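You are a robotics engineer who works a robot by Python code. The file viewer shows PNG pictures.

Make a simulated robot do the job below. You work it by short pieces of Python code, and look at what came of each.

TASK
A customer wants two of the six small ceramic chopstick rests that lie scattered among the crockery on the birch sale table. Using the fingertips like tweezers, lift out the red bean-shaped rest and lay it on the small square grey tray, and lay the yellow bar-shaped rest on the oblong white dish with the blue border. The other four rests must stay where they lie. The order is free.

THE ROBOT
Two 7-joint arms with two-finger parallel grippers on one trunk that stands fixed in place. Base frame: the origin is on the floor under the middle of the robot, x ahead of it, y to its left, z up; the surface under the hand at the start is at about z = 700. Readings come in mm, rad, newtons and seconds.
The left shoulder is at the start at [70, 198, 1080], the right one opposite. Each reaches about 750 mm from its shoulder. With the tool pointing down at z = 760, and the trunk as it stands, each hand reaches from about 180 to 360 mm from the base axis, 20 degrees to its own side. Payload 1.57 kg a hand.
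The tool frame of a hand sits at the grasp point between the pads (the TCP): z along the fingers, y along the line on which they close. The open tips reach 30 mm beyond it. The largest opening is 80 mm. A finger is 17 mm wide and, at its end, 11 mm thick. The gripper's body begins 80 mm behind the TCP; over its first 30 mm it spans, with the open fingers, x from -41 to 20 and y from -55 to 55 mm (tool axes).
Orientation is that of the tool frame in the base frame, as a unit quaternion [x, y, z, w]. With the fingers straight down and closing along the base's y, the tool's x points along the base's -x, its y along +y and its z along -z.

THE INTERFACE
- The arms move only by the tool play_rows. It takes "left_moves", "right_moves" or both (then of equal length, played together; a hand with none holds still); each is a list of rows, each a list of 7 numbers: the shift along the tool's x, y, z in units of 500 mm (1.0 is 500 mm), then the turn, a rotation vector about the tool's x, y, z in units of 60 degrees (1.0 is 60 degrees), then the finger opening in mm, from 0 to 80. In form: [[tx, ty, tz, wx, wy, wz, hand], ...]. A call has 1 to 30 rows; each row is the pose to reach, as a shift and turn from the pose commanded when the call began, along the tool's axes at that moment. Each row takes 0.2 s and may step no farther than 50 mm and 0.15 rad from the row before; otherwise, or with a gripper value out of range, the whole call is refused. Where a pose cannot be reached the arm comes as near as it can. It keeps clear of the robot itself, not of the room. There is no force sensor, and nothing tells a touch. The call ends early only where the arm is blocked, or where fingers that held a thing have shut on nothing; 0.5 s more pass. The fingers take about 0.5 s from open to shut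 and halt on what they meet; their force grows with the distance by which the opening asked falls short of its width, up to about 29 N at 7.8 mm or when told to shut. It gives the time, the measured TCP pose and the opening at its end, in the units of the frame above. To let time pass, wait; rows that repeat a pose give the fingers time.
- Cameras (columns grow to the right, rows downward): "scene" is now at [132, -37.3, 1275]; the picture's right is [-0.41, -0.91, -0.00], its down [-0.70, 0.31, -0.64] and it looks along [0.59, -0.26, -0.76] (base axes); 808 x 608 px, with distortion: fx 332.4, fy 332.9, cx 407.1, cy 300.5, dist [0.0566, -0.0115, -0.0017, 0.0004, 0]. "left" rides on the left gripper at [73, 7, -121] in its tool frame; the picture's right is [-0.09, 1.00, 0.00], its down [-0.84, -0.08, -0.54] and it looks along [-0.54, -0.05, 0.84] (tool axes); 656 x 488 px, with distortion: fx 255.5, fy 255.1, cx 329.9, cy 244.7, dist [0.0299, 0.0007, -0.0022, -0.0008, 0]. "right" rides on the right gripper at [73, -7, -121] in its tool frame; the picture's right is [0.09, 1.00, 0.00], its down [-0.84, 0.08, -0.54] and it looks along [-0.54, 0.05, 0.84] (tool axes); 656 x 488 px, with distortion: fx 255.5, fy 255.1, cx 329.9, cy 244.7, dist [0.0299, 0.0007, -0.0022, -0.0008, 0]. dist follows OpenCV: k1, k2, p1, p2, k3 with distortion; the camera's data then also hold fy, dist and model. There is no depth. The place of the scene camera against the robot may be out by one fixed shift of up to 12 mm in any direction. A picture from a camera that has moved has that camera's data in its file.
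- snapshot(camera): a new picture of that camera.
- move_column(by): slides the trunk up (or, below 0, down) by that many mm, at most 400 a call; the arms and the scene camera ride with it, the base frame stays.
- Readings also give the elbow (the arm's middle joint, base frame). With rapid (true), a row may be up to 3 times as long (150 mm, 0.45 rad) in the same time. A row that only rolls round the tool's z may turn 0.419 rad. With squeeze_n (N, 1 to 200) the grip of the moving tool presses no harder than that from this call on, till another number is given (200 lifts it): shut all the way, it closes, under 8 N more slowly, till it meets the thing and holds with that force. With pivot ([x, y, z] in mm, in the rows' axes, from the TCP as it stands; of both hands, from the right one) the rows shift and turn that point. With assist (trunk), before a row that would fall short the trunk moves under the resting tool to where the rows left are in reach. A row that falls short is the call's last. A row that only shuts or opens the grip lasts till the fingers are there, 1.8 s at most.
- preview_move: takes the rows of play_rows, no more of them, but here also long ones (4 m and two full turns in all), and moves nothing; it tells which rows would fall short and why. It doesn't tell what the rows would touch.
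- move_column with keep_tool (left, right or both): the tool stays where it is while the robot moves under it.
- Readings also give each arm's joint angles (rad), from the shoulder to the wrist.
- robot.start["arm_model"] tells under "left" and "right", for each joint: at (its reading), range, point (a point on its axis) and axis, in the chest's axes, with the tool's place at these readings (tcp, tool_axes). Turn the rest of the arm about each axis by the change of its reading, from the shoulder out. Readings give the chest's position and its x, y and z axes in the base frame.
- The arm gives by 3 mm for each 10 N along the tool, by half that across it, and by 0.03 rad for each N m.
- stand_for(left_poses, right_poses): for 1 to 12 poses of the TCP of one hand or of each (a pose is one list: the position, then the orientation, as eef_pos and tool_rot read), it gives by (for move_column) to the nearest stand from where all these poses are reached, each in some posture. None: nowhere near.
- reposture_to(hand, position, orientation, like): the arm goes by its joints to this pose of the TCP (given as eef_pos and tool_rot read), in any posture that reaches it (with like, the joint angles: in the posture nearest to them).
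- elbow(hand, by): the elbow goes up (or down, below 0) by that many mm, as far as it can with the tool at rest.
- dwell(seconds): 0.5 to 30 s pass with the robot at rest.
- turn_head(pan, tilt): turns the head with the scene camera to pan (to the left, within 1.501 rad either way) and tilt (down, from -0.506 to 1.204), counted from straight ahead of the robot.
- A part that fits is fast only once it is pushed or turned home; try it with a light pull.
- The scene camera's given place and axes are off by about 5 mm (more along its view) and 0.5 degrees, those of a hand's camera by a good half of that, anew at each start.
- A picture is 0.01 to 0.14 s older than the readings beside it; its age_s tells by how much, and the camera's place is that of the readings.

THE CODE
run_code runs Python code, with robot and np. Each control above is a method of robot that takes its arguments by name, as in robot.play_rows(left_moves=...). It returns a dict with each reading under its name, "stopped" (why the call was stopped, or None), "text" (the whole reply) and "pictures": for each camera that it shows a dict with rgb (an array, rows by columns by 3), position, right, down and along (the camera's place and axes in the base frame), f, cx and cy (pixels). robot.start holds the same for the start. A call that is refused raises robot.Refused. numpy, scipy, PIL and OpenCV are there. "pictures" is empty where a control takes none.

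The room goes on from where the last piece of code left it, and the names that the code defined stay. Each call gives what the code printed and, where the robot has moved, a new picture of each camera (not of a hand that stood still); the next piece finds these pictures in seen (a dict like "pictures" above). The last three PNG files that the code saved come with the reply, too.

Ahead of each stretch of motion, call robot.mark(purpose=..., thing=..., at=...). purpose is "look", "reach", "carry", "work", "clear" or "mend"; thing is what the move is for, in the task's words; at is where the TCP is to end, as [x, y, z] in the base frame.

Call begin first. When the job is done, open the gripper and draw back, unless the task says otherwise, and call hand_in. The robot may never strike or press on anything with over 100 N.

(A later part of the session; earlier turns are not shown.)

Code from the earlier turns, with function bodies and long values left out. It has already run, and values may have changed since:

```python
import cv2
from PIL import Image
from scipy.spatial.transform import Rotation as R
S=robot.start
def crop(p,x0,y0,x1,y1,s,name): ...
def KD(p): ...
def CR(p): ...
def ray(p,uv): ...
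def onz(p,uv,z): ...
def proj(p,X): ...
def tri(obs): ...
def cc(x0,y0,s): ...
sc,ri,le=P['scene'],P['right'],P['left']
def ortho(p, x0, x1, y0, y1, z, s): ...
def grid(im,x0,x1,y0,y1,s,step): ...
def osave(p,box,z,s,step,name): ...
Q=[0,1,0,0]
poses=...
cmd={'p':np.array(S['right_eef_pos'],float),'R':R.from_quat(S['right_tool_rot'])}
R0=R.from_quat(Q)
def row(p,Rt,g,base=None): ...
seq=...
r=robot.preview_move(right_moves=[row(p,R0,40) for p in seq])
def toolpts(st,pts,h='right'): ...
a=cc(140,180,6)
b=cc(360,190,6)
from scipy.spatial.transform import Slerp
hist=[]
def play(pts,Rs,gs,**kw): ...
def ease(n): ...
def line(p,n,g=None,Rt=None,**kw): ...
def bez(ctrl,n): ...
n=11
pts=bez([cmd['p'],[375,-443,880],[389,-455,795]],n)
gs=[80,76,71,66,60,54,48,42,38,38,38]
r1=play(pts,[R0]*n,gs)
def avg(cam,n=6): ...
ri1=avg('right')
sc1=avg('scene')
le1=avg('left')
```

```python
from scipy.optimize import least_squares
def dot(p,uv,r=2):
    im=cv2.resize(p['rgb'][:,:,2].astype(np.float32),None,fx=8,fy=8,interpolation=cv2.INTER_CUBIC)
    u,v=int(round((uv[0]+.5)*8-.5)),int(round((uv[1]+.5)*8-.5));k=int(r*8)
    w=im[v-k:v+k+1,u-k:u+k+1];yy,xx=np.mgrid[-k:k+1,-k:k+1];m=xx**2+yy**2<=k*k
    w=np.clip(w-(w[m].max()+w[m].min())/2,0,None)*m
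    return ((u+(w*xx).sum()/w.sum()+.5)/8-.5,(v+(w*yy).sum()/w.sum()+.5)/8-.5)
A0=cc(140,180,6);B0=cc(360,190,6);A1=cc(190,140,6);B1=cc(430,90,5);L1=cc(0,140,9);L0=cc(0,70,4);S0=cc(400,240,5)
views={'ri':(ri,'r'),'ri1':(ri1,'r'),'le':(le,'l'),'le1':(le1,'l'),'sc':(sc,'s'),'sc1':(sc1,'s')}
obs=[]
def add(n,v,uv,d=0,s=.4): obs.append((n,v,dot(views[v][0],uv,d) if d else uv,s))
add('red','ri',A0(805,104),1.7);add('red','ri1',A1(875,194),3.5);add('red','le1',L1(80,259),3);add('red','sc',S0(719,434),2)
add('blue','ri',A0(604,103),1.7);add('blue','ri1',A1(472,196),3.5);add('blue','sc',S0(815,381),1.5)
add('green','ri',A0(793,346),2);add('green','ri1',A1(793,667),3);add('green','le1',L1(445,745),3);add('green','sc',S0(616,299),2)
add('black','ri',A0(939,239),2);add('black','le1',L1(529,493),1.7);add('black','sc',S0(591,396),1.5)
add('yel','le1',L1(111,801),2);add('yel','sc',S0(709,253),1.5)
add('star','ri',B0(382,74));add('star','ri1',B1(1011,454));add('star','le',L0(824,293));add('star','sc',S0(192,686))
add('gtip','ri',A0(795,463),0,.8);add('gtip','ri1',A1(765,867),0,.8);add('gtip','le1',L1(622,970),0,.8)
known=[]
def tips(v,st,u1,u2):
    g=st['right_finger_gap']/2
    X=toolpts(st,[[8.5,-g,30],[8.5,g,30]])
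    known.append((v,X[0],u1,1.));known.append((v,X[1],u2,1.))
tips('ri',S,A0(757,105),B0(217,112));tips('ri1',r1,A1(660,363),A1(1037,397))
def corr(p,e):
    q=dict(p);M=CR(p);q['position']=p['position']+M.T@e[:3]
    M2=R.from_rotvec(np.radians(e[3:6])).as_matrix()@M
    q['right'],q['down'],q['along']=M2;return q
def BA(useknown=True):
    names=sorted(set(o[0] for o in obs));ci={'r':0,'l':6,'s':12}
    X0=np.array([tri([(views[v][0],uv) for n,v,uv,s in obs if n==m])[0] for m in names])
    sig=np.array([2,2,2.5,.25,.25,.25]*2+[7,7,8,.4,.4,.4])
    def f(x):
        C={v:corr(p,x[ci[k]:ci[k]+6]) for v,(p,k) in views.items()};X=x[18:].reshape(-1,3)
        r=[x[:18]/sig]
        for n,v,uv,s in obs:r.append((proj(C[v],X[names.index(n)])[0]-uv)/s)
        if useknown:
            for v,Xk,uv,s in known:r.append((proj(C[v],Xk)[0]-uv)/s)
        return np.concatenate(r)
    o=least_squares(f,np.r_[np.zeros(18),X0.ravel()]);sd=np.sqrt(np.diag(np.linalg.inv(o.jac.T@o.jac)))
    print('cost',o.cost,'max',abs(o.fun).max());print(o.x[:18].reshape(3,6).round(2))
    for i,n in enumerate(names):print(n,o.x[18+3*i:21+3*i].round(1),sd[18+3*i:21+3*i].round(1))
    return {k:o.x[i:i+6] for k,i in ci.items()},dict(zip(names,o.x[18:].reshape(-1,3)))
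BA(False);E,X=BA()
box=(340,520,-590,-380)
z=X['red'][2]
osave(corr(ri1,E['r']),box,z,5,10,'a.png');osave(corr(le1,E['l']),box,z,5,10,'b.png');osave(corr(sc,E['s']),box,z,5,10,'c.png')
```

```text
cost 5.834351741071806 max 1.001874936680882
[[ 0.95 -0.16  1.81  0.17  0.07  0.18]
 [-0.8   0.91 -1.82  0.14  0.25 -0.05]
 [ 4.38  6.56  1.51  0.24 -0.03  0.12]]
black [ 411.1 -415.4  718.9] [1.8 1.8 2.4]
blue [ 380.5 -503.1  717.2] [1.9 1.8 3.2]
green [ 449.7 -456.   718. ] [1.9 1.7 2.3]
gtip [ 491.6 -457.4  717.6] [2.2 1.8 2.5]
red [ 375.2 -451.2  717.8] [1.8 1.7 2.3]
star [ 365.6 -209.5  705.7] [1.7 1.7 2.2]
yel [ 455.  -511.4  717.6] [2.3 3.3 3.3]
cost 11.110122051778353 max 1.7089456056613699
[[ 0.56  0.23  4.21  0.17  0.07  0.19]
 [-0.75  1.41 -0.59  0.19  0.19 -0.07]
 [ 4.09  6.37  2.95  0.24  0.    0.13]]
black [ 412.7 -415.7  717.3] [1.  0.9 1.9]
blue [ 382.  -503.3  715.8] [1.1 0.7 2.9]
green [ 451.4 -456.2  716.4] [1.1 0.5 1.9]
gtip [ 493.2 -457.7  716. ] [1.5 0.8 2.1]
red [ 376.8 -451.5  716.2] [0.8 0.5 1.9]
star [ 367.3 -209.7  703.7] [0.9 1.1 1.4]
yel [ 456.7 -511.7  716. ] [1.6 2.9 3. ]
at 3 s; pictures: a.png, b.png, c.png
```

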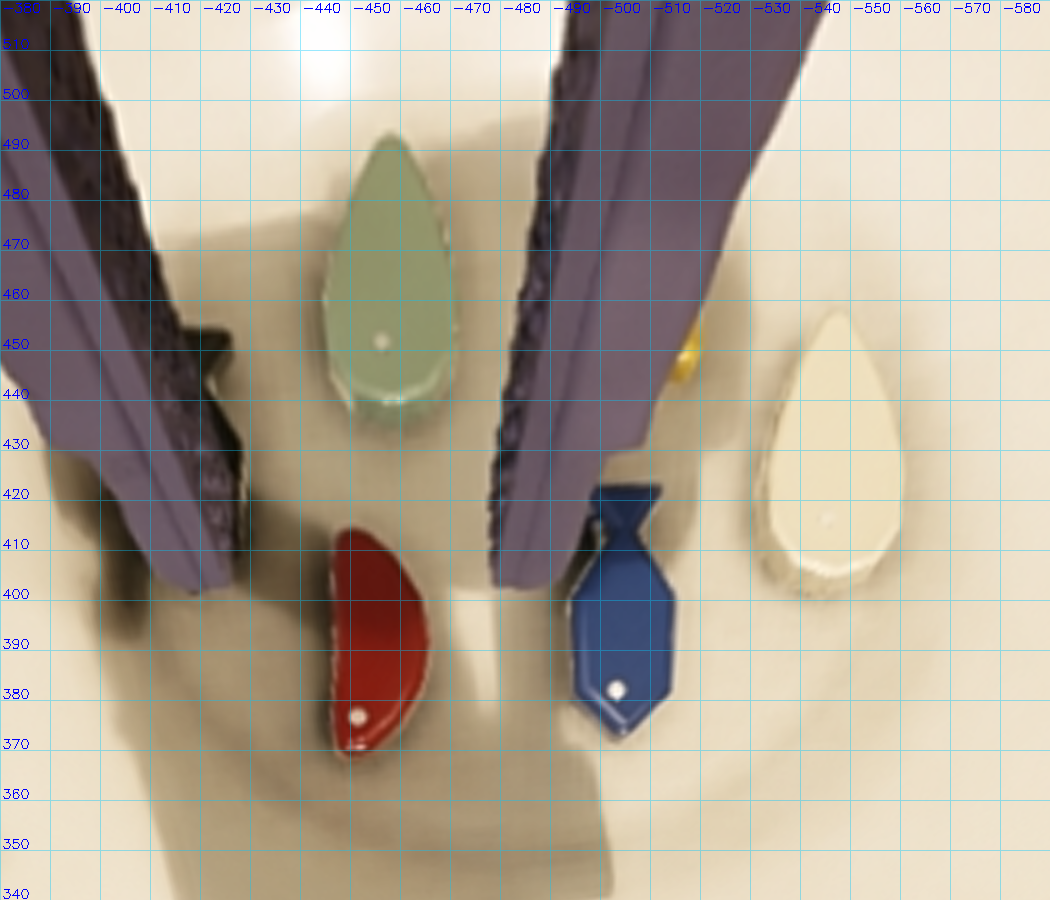

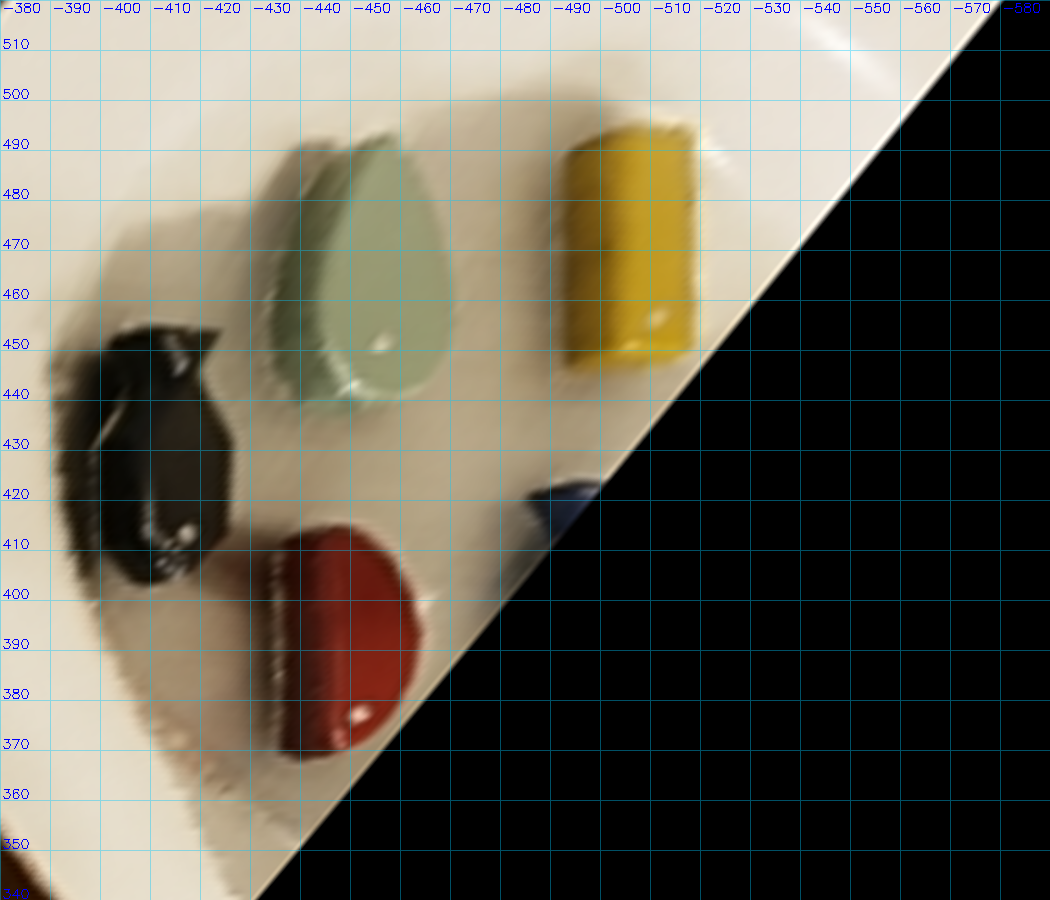

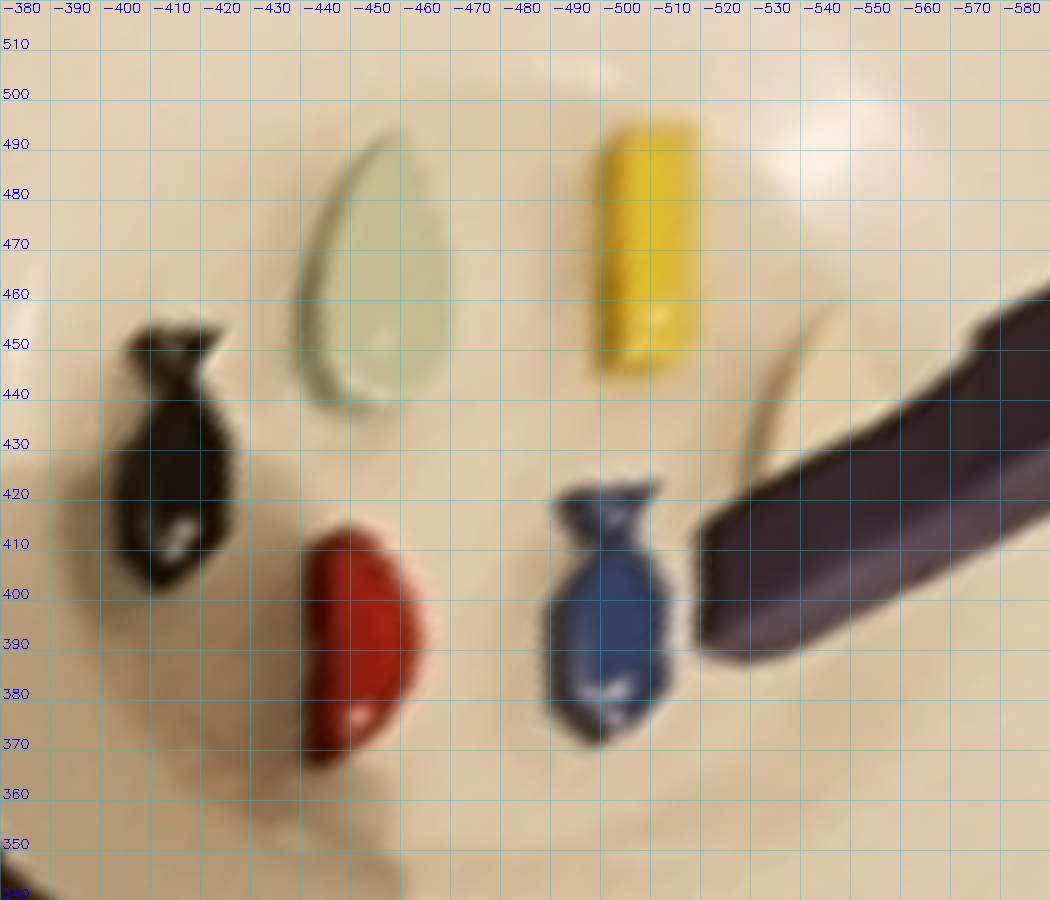

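```python
off=np.array(r1['right_eef_pos'])-cmd['p'];print(off)
robot.mark(purpose='reach',thing='red bean-shaped rest',at=[392.5,-456,739])
r2=line(np.array([392.5,-456,739])-off,6,g=34)
ri2=avg('right');sc2=avg('scene');le2=avg('left')
crop(ri2,220,150,440,310,6,'a.png')
crop(le2,0,110,120,270,7,'b.png')
```

```text
[-0.9  0.   2.4]
time: 5.0
left_eef_pos: [385.2, -57.2, 920.0]
left_tool_rot: [0.0, 1.0, 0.001, 0.0]
left_finger_gap: 80.2
left_joint angles: [1.26, 0.14, -1.147, 1.873, 1.365, -2.012, 1.62]
left_elbow: [313.0, 207.2, 1013.5]
right_eef_pos: [390.1, -455.3, 737.9]
right_tool_rot: [0.0, 1.0, 0.002, -0.002]
right_finger_gap: 35.1
right_joint angles: [0.188, 1.417, -0.506, 1.751, 1.361, -1.293, 0.262]
right_elbow: [105.1, -441.8, 1034.7]
right joints allow a turn about the tool's z of: [2.793, -3.142]
trunk travel left (down, up): [-654.0, 286.0]
chest position: [2.1, -0.8, 1079.3]
chest axes: [[1.0, 0.0, -0.0023], [0.0, 1.0, 0.0016], [0.0023, -0.0016, 1.0]]
head pan, tilt: [-0.419, 0.867]
at 5 s; pictures: scene, right, a.png, b.png
```

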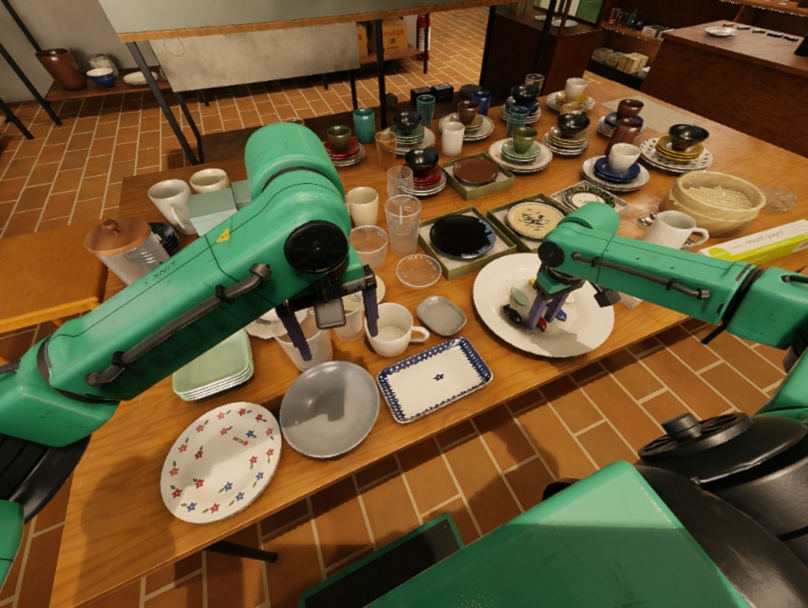

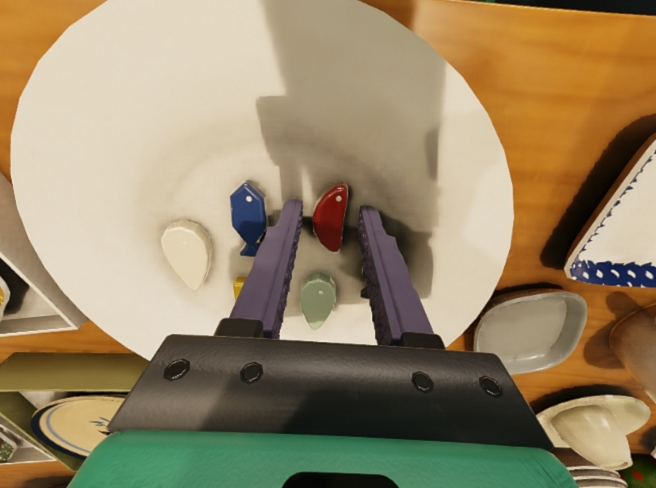

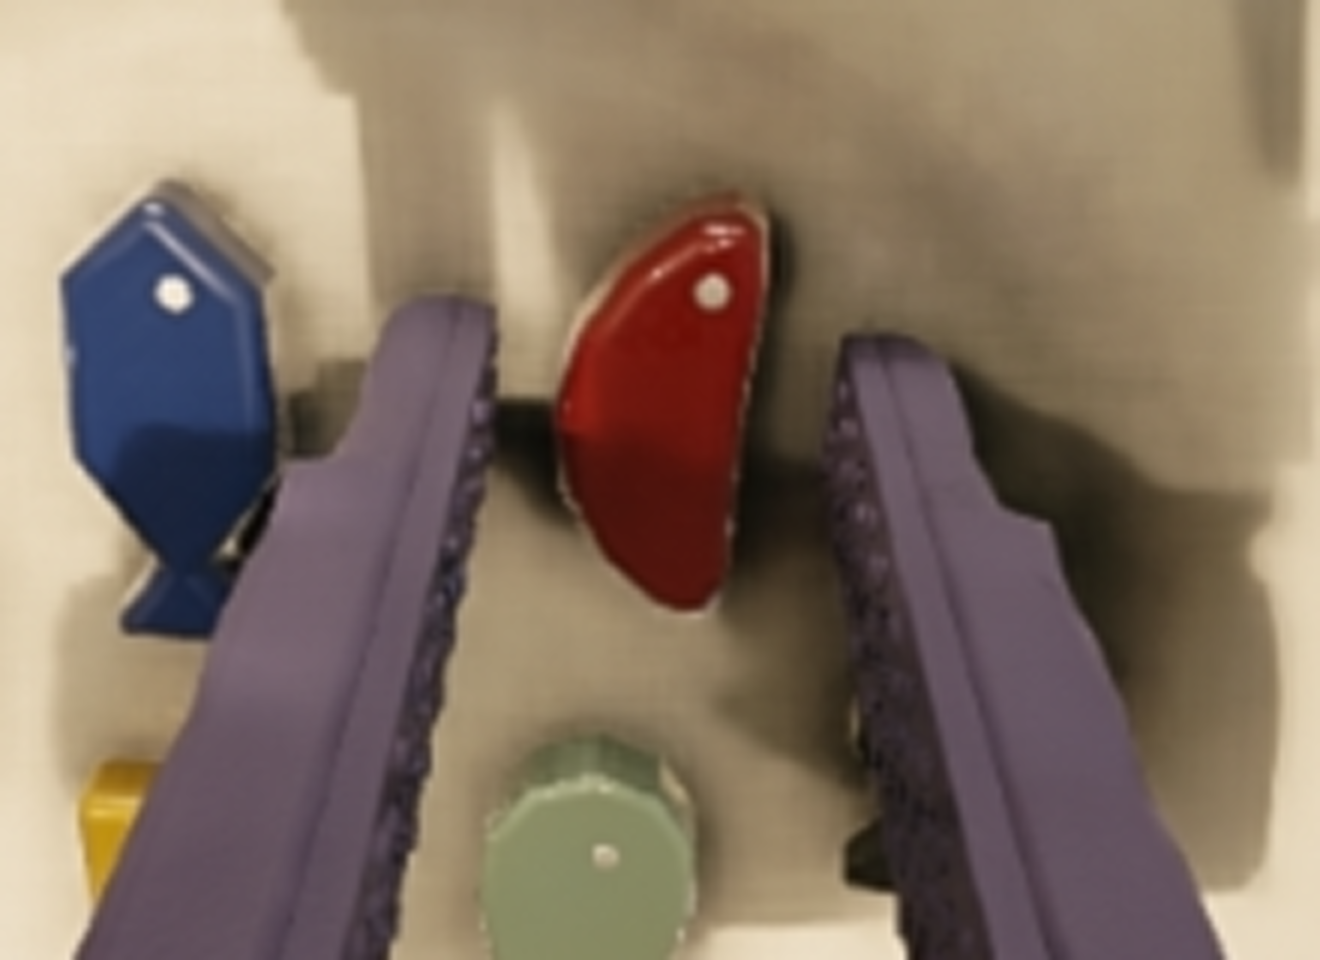

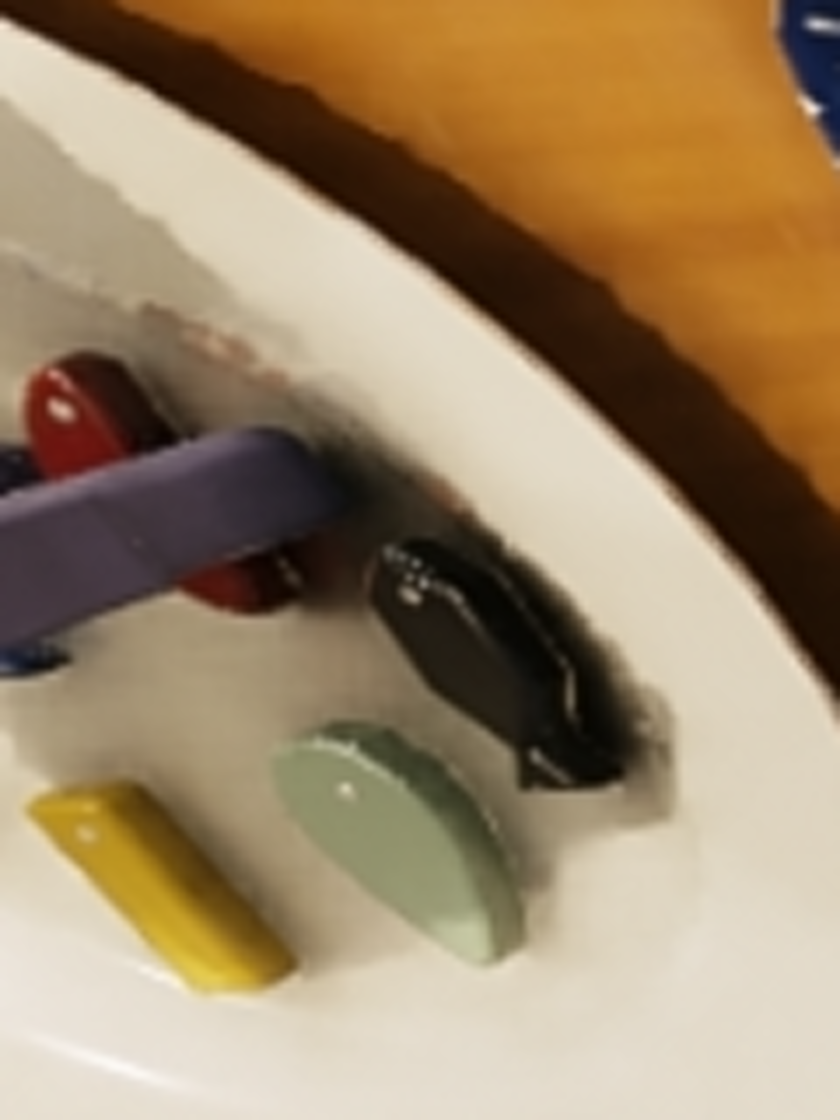

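```python
views.update(ri2=(ri2,'r'),le2=(le2,'l'),sc2=(sc2,'s'))
A2=cc(220,150,6);L2=cc(0,110,7)
add('red','ri2',A2(712,292),4.5);add('blue','ri2',A2(173,294),4.5);add('green','ri2',A2(606,856),3.5)
add('red','le2',L2(62,410),3);add('green','le2',L2(346,790),3);add('yel','le2',L2(87,834),2);add('black','le2',L2(411,594),1.7)
E,X=BA()
g=r2['right_finger_gap']/2
for pt in [[8.5,g+11,30],[-8.5,g+11,30],[-8.5,g,30]]:
    uv=proj(corr(le2,E['l']),toolpts(r2,[pt]))[0];print(pt,(uv[0]+.5)*7,(uv[1]-110+.5)*7)
box=(410,560,-350,-180)
ims=[]
for z in (704,):
    ims=[grid(ortho(corr(views[v][0],E[views[v][1]]),*box,z,4),*box,4,20) for v in ('ri','ri1','le1','sc1')]
Image.fromarray(np.vstack([np.hstack(ims[:2]),np.hstack(ims[2:])])).save('a.png')
```

```text
cost 13.74399535932382 max 1.6566077197177396
[[ 0.34  0.12  4.14  0.22  0.01  0.12]
 [-0.49  1.39 -0.44  0.2   0.13 -0.09]
 [ 3.46  6.22  3.06  0.26 -0.    0.1 ]]
black [ 413.3 -415.5  716.6] [0.9 0.8 1.6]
blue [ 382.4 -503.1  715.3] [1.  0.6 2.2]
green [ 451.8 -456.3  715.4] [0.9 0.4 1.5]
gtip [ 493.9 -457.6  715.2] [1.3 0.8 1.8]
red [ 377.1 -451.3  715.5] [0.7 0.4 1.5]
star [ 367.5 -209.1  703.8] [0.8 0.9 1.4]
yel [ 457.3 -511.8  715. ] [1.4 2.8 2.7]
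[8.5, 28.55, 30] 266.31955746176766 412.0582062628851
[-8.5, 28.55, 30] 336.62863542071585 504.90818641399926
[-8.5, 17.55, 30] 276.7960743882104 509.1244190748279
at 5 s; pictures: a.png
```

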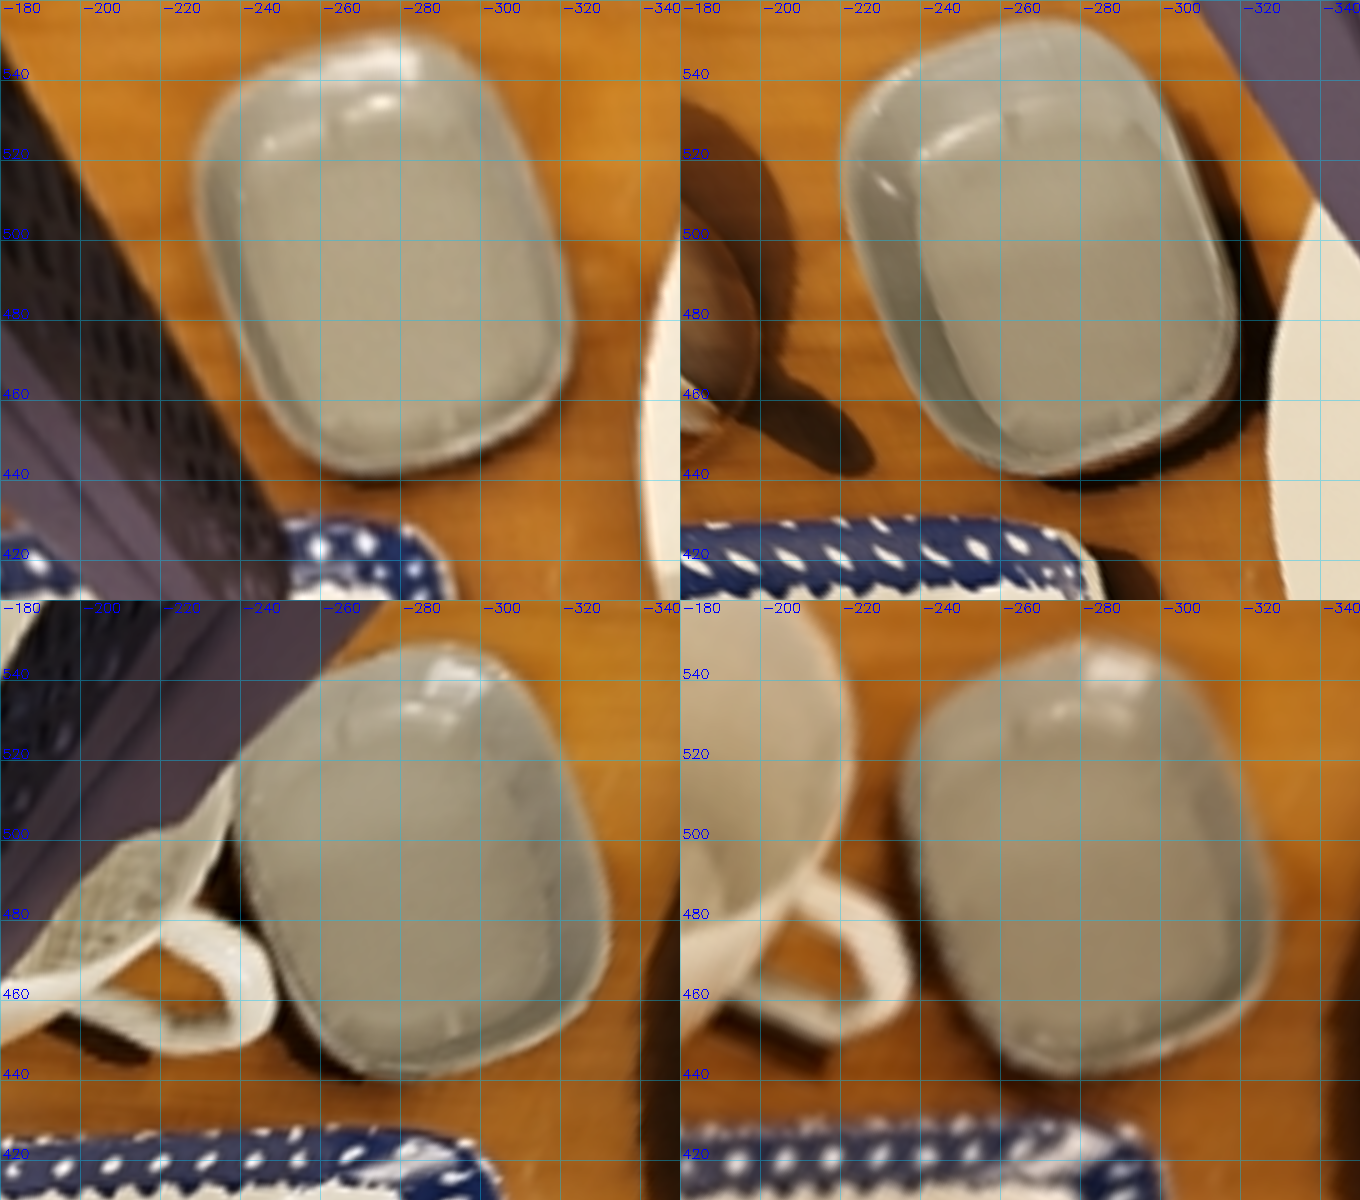

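```python
r3=play([cmd['p']],[cmd['R']],[0],squeeze_n=12)
ri3=avg('right');crop(ri3,220,150,440,310,6,'a.png')
```

```text
time: 6.2
left_eef_pos: [386.0, -57.3, 919.6]
left_tool_rot: [0.0, 1.0, 0.001, 0.0]
left_finger_gap: 80.2
left_joint angles: [1.26, 0.14, -1.147, 1.871, 1.365, -2.012, 1.618]
left_elbow: [313.0, 207.2, 1013.5]
right_eef_pos: [390.2, -455.5, 738.7]
right_tool_rot: [0.0, 1.0, 0.002, -0.002]
right_finger_gap: 19.7
right_joint angles: [0.19, 1.415, -0.506, 1.747, 1.36, -1.293, 0.258]
right_elbow: [105.1, -441.8, 1034.7]
right joints allow a turn about the tool's z of: [2.793, -3.142]
trunk travel left (down, up): [-654.0, 286.0]
chest position: [2.0, -0.7, 1079.3]
chest axes: [[1.0, 0.0, -0.0022], [0.0, 1.0, 0.0016], [0.0022, -0.0016, 1.0]]
head pan, tilt: [-0.419, 0.867]
at 6 s; pictures: scene, right, a.png
```

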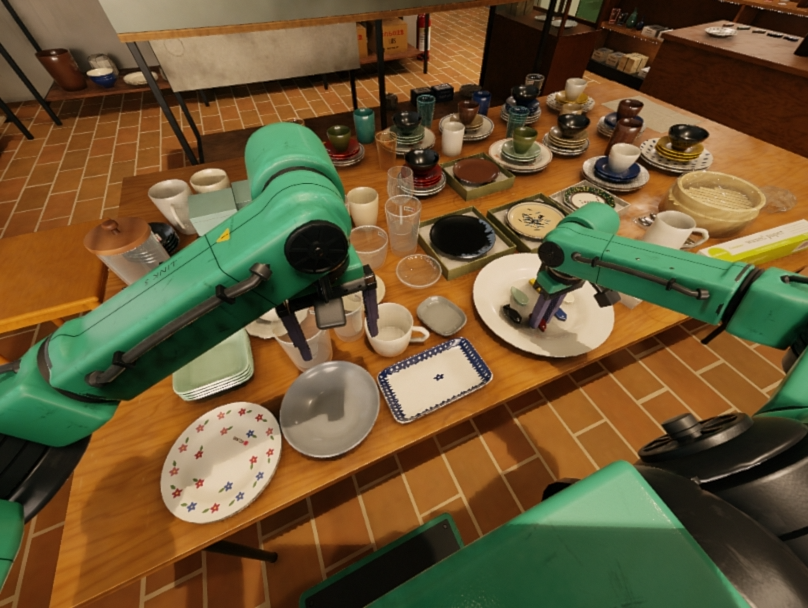

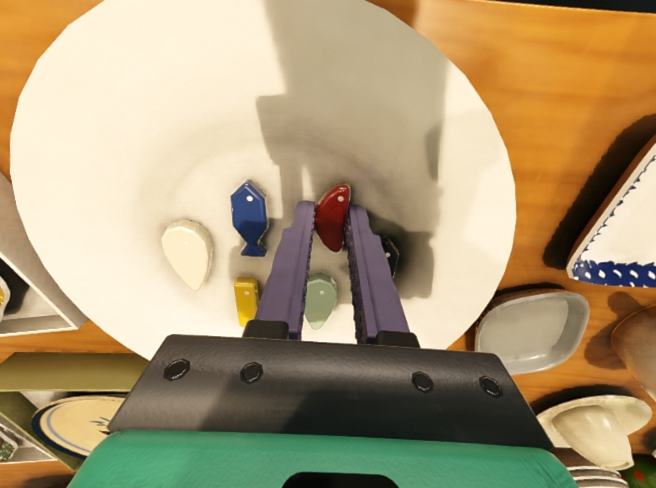

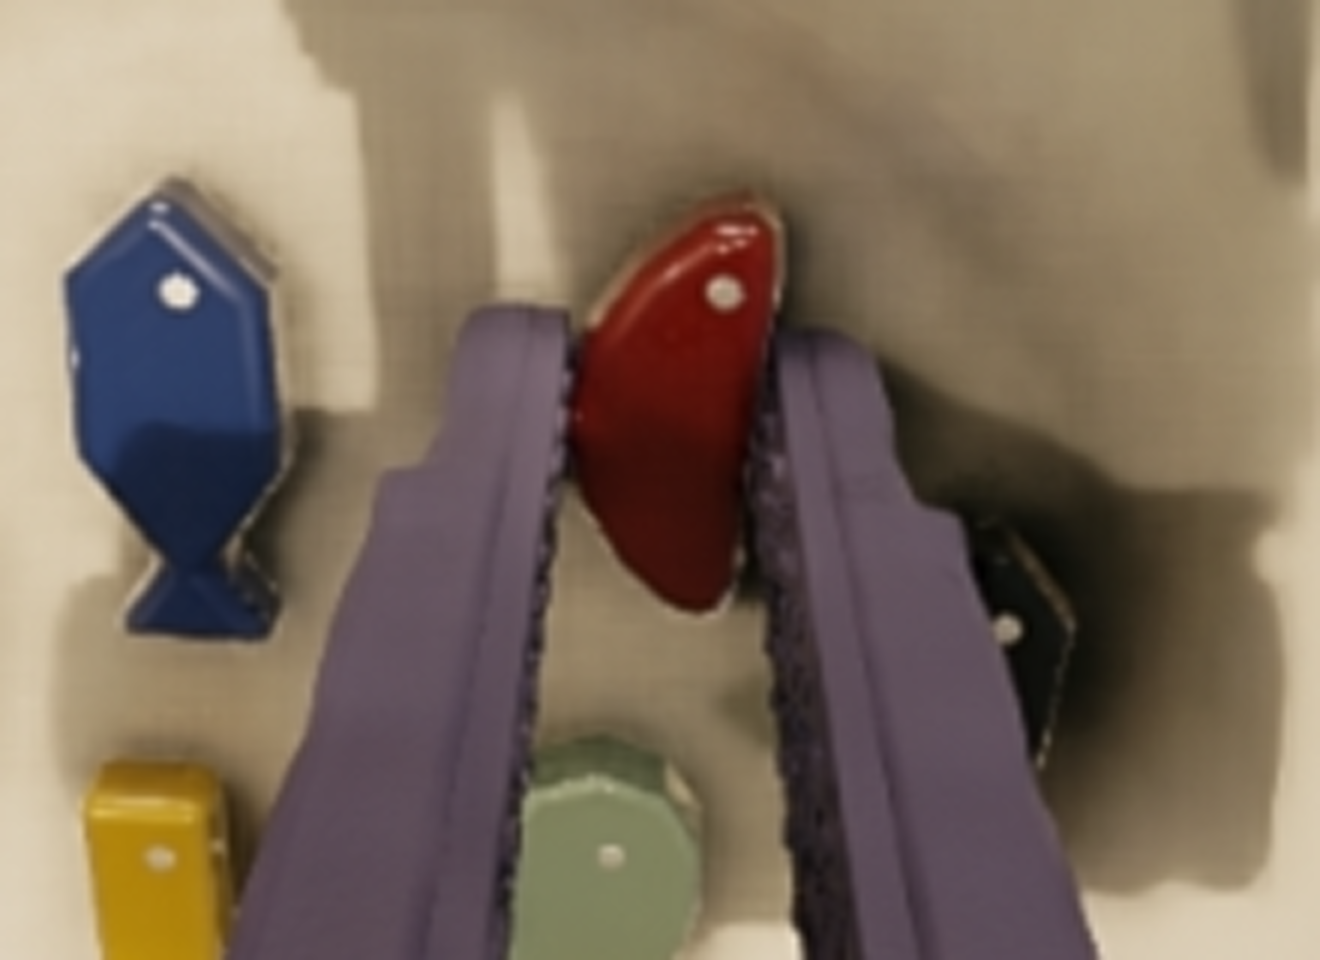

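```python
robot.mark(purpose='carry',thing='red bean-shaped rest',at=[487,-278.5,736])
n=15
p0=cmd['p'].copy();p1=np.array([489,-278.5,756.])
pts=bez([p0,p0+[0,0,80],p0+[10,20,75],p1+[-10,-20,50],p1+[0,0,45],p1],n)
print(pts.round())
Rs=[R.from_euler('z',15*k,degrees=True)*R0 for k in np.r_[0,0,0,ease(n-3)]]
r4=play(pts,Rs,[0]*n)
ri4=avg('right');le4=avg('left');crop(ri4,220,130,440,310,6,'a.png');crop(le4,90,160,270,300,7,'b.png')
```

```text
[[ 393. -456.  740.]
 [ 394. -456.  750.]
 [ 394. -454.  765.]
 [ 398. -448.  782.]
 [ 406. -432.  796.]
 [ 418. -411.  803.]
 [ 430. -388.  805.]
 [ 443. -364.  805.]
 [ 456. -341.  803.]
 [ 467. -319.  799.]
 [ 478. -300.  792.]
 [ 485. -286.  782.]
 [ 488. -280.  769.]
 [ 489. -279.  759.]
 [ 489. -278.  756.]]
time: 9.5
left_eef_pos: [385.9, -57.3, 919.6]
left_tool_rot: [0.0, 1.0, 0.001, 0.0]
left_finger_gap: 80.2
left_joint angles: [1.26, 0.138, -1.147, 1.873, 1.365, -2.014, 1.621]
left_elbow: [312.1, 211.5, 1014.4]
right_eef_pos: [486.3, -279.4, 757.3]
right_tool_rot: [-0.129, 0.992, 0.001, -0.002]
right_finger_gap: 19.6
right_joint angles: [0.679, 0.812, -0.756, 1.676, 1.012, -1.7, 0.325]
right_elbow: [201.5, -366.3, 950.7]
right joints allow a turn about the tool's z of: [3.491, -3.316]
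trunk travel left (down, up): [-654.0, 286.0]
chest position: [3.4, -1.4, 1080.1]
chest axes: [[1.0, 0.0, -0.0027], [0.0, 1.0, 0.0011], [0.0027, -0.0011, 1.0]]
head pan, tilt: [-0.419, 0.867]
at 10 s; pictures: scene, right, a.png, b.png
```

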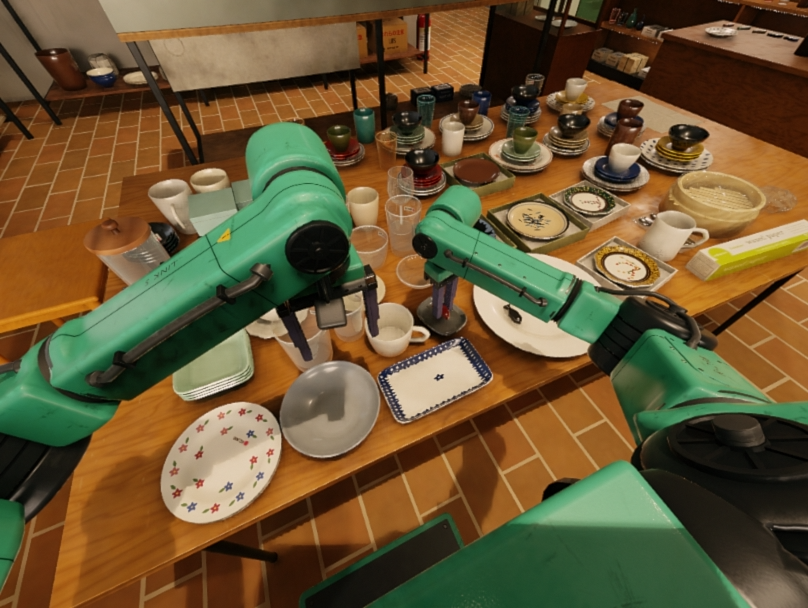

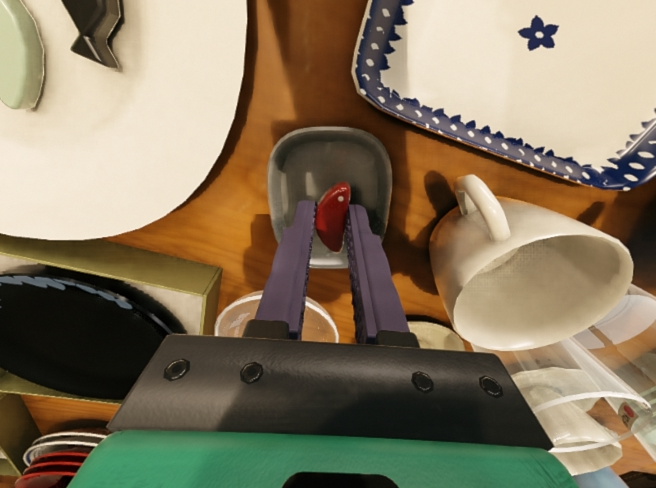

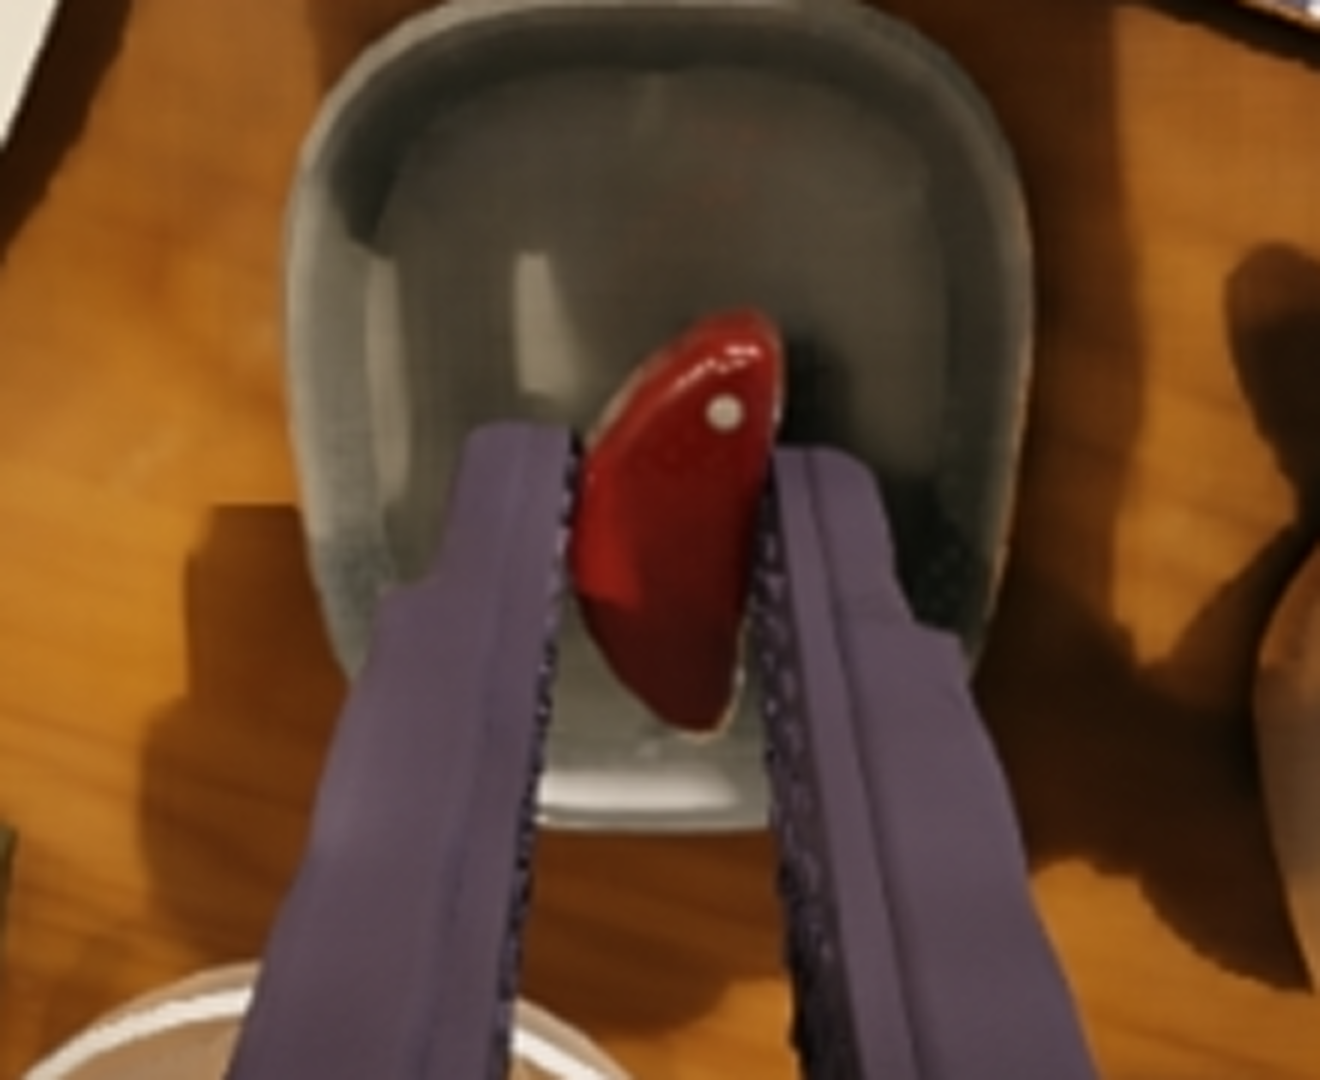

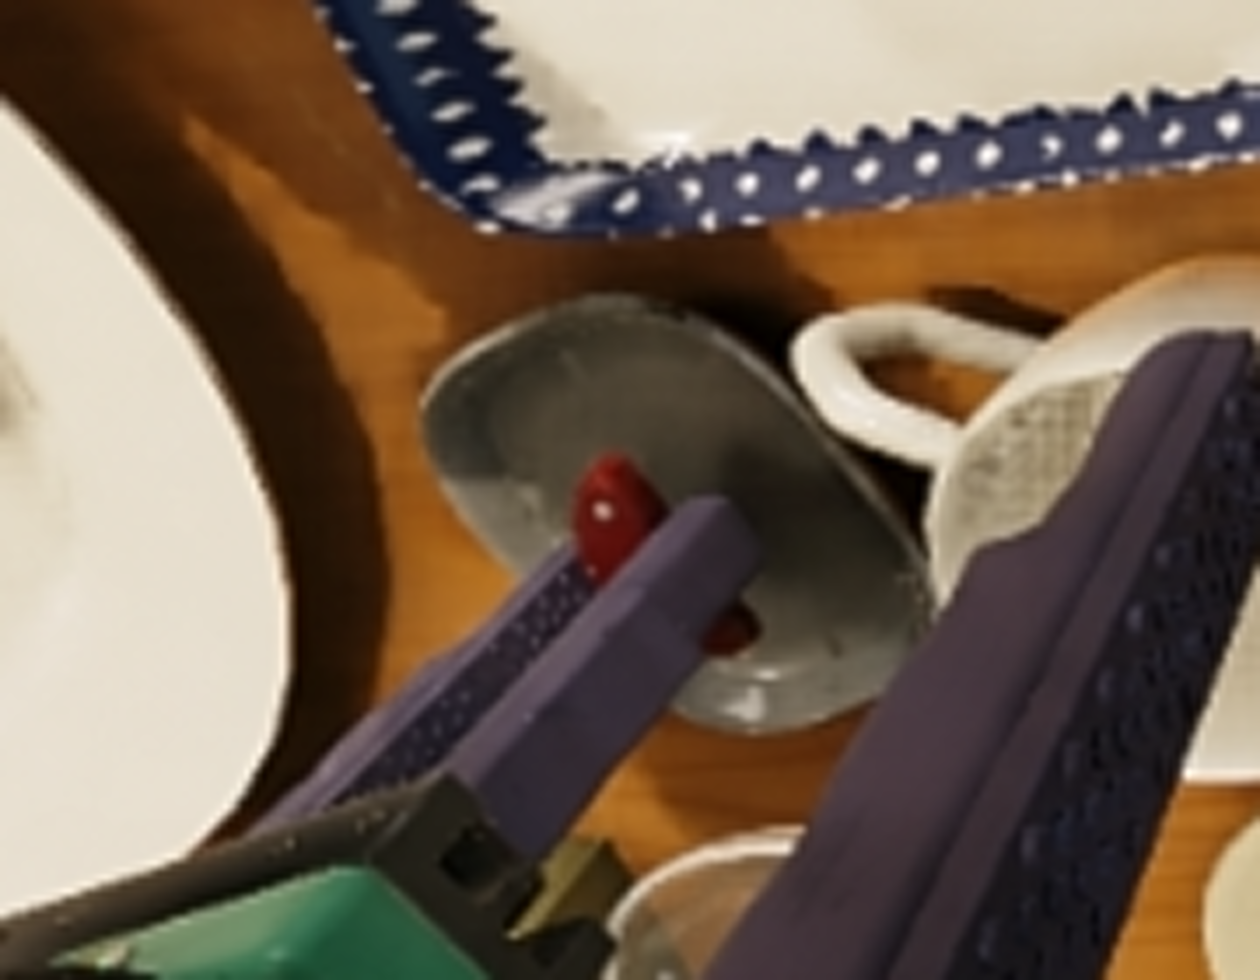

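```python
views.update(ri3=(ri3,'r'),ri4=(ri4,'r'),le4=(le4,'l'))
A4=cc(220,130,6);L4=cc(90,160,7)
add('yel','ri3',A2(159,857),3.5);add('blue','ri3',A2(178,291),4.5);add('green','ri3',A2(610,856),3.5);add('black','ri3',A2(1008,630),2.5,.7)
add('redheld','ri4',A4(724,412),4.5);add('redheld','le4',L4(603,510),2.5)
add('star','ri4',(539,34),4)
add('tray1','ri4',A4(650,95),0,1.5);add('tray1','le4',L4(569,360),0,.8);add('tray1','ri1',B1(280,856),0,.8)
add('tray2','le4',L4(833,640),0,.8);add('tray2','ri1',B1(264,1110),0,.8);add('tray2','ri4',A4(645,745),0,1.5)
E,X=BA()
box=(410,560,-350,-180)
osave(corr(ri4,E['r']),box,704,4,20,'a.png')
osave(corr(ri3,E['r']),(340,520,-590,-380),715,5,10,'b.png')
```

```text
cost 71.35818007511124 max 4.998871628668837
[[-0.07  0.77  4.15 -0.01 -0.15  0.32]
 [-2.74  0.45 -0.81  0.12 -0.19 -0.02]
 [ 5.64  7.82  6.52  0.29  0.13  0.22]]
black [ 412.6 -414.7  715.5] [0.7 0.5 1.3]
blue [ 383.8 -504.4  710.2] [0.9 0.6 2.1]
green [ 451.7 -455.7  714. ] [0.8 0.4 1.3]
gtip [ 494.1 -457.1  713.9] [1.2 0.8 1.7]
red [ 377.4 -451.3  714.2] [0.6 0.3 1.3]
redheld [ 470.5 -277.5  735.6] [0.7 0.4 1.5]
star [ 365.9 -209.2  704. ] [0.5 0.4 1.3]
tray1 [ 452.5 -292.1  706.4] [0.8 0.7 1.6]
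tray2 [ 525.9 -264.1  705.5] [1.2 0.9 1.7]
yel [ 457.  -510.8  713.4] [0.9 0.6 1.4]
at 10 s; pictures: a.png, b.png
```

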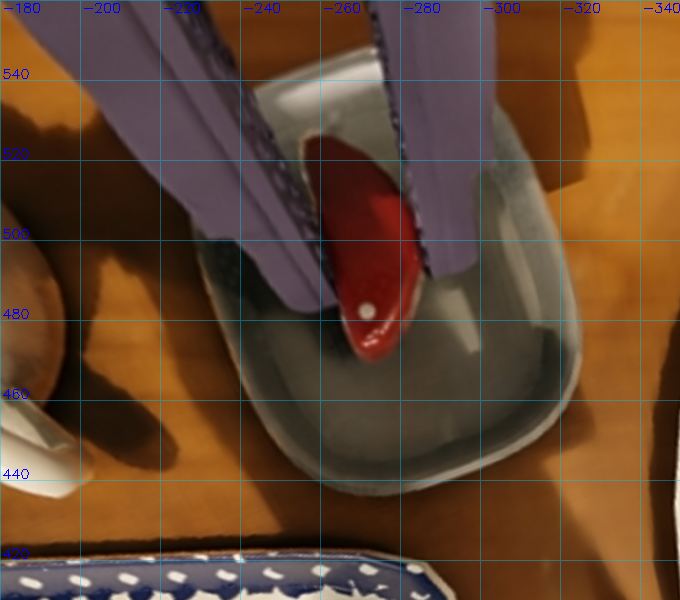

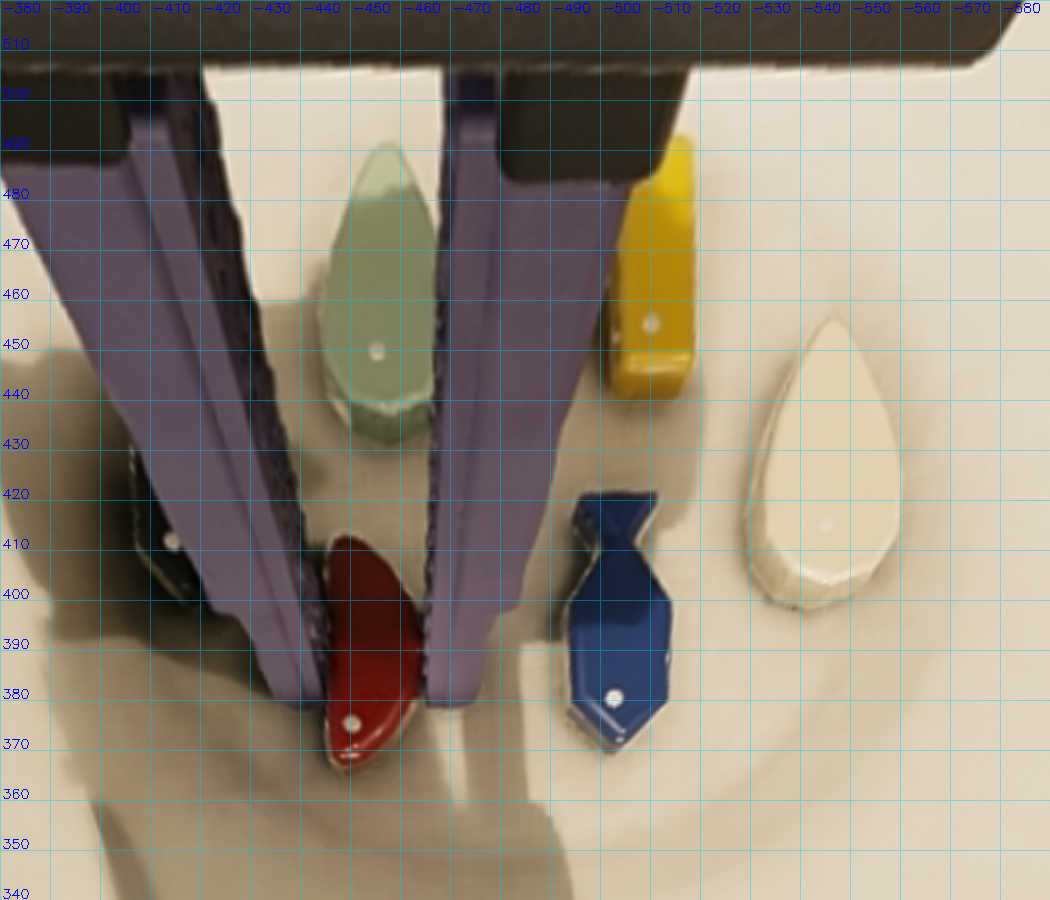

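```python
r5=line([489.5,-278.3,734.6],4)
ri5=avg('right');le5=avg('left');crop(ri5,220,130,440,310,6,'a.png');crop(le5,90,160,270,300,7,'b.png')
print(dot(ri4,A4(724,412),4.5),dot(ri5,A4(724,412),4.5))
```

```text
time: 10.9
left_eef_pos: [385.7, -56.7, 919.3]
left_tool_rot: [0.0, 1.0, 0.001, 0.0]
left_finger_gap: 80.2
left_joint angles: [1.258, 0.141, -1.148, 1.874, 1.363, -2.012, 1.62]
left_elbow: [310.4, 211.2, 1013.2]
right_eef_pos: [485.7, -278.2, 737.6]
right_tool_rot: [-0.132, 0.991, -0.001, 0.0]
right_finger_gap: 19.6
right_joint angles: [0.656, 0.794, -0.777, 1.639, 0.983, -1.648, 0.307]
right_elbow: [201.7, -365.8, 941.3]
right joints allow a turn about the tool's z of: [3.491, -3.316]
trunk travel left (down, up): [-654.0, 286.0]
chest position: [1.8, -0.1, 1079.4]
chest axes: [[1.0, -0.0001, -0.0019], [0.0001, 1.0, 0.0009], [0.0019, -0.0009, 1.0]]
head pan, tilt: [-0.419, 0.867]
(np.float64(340.3458462298191), np.float64(198.08527808189066)) (np.float64(340.29822009692975), np.float64(198.11057564475638))
at 11 s; pictures: scene, right, a.png, b.png
```

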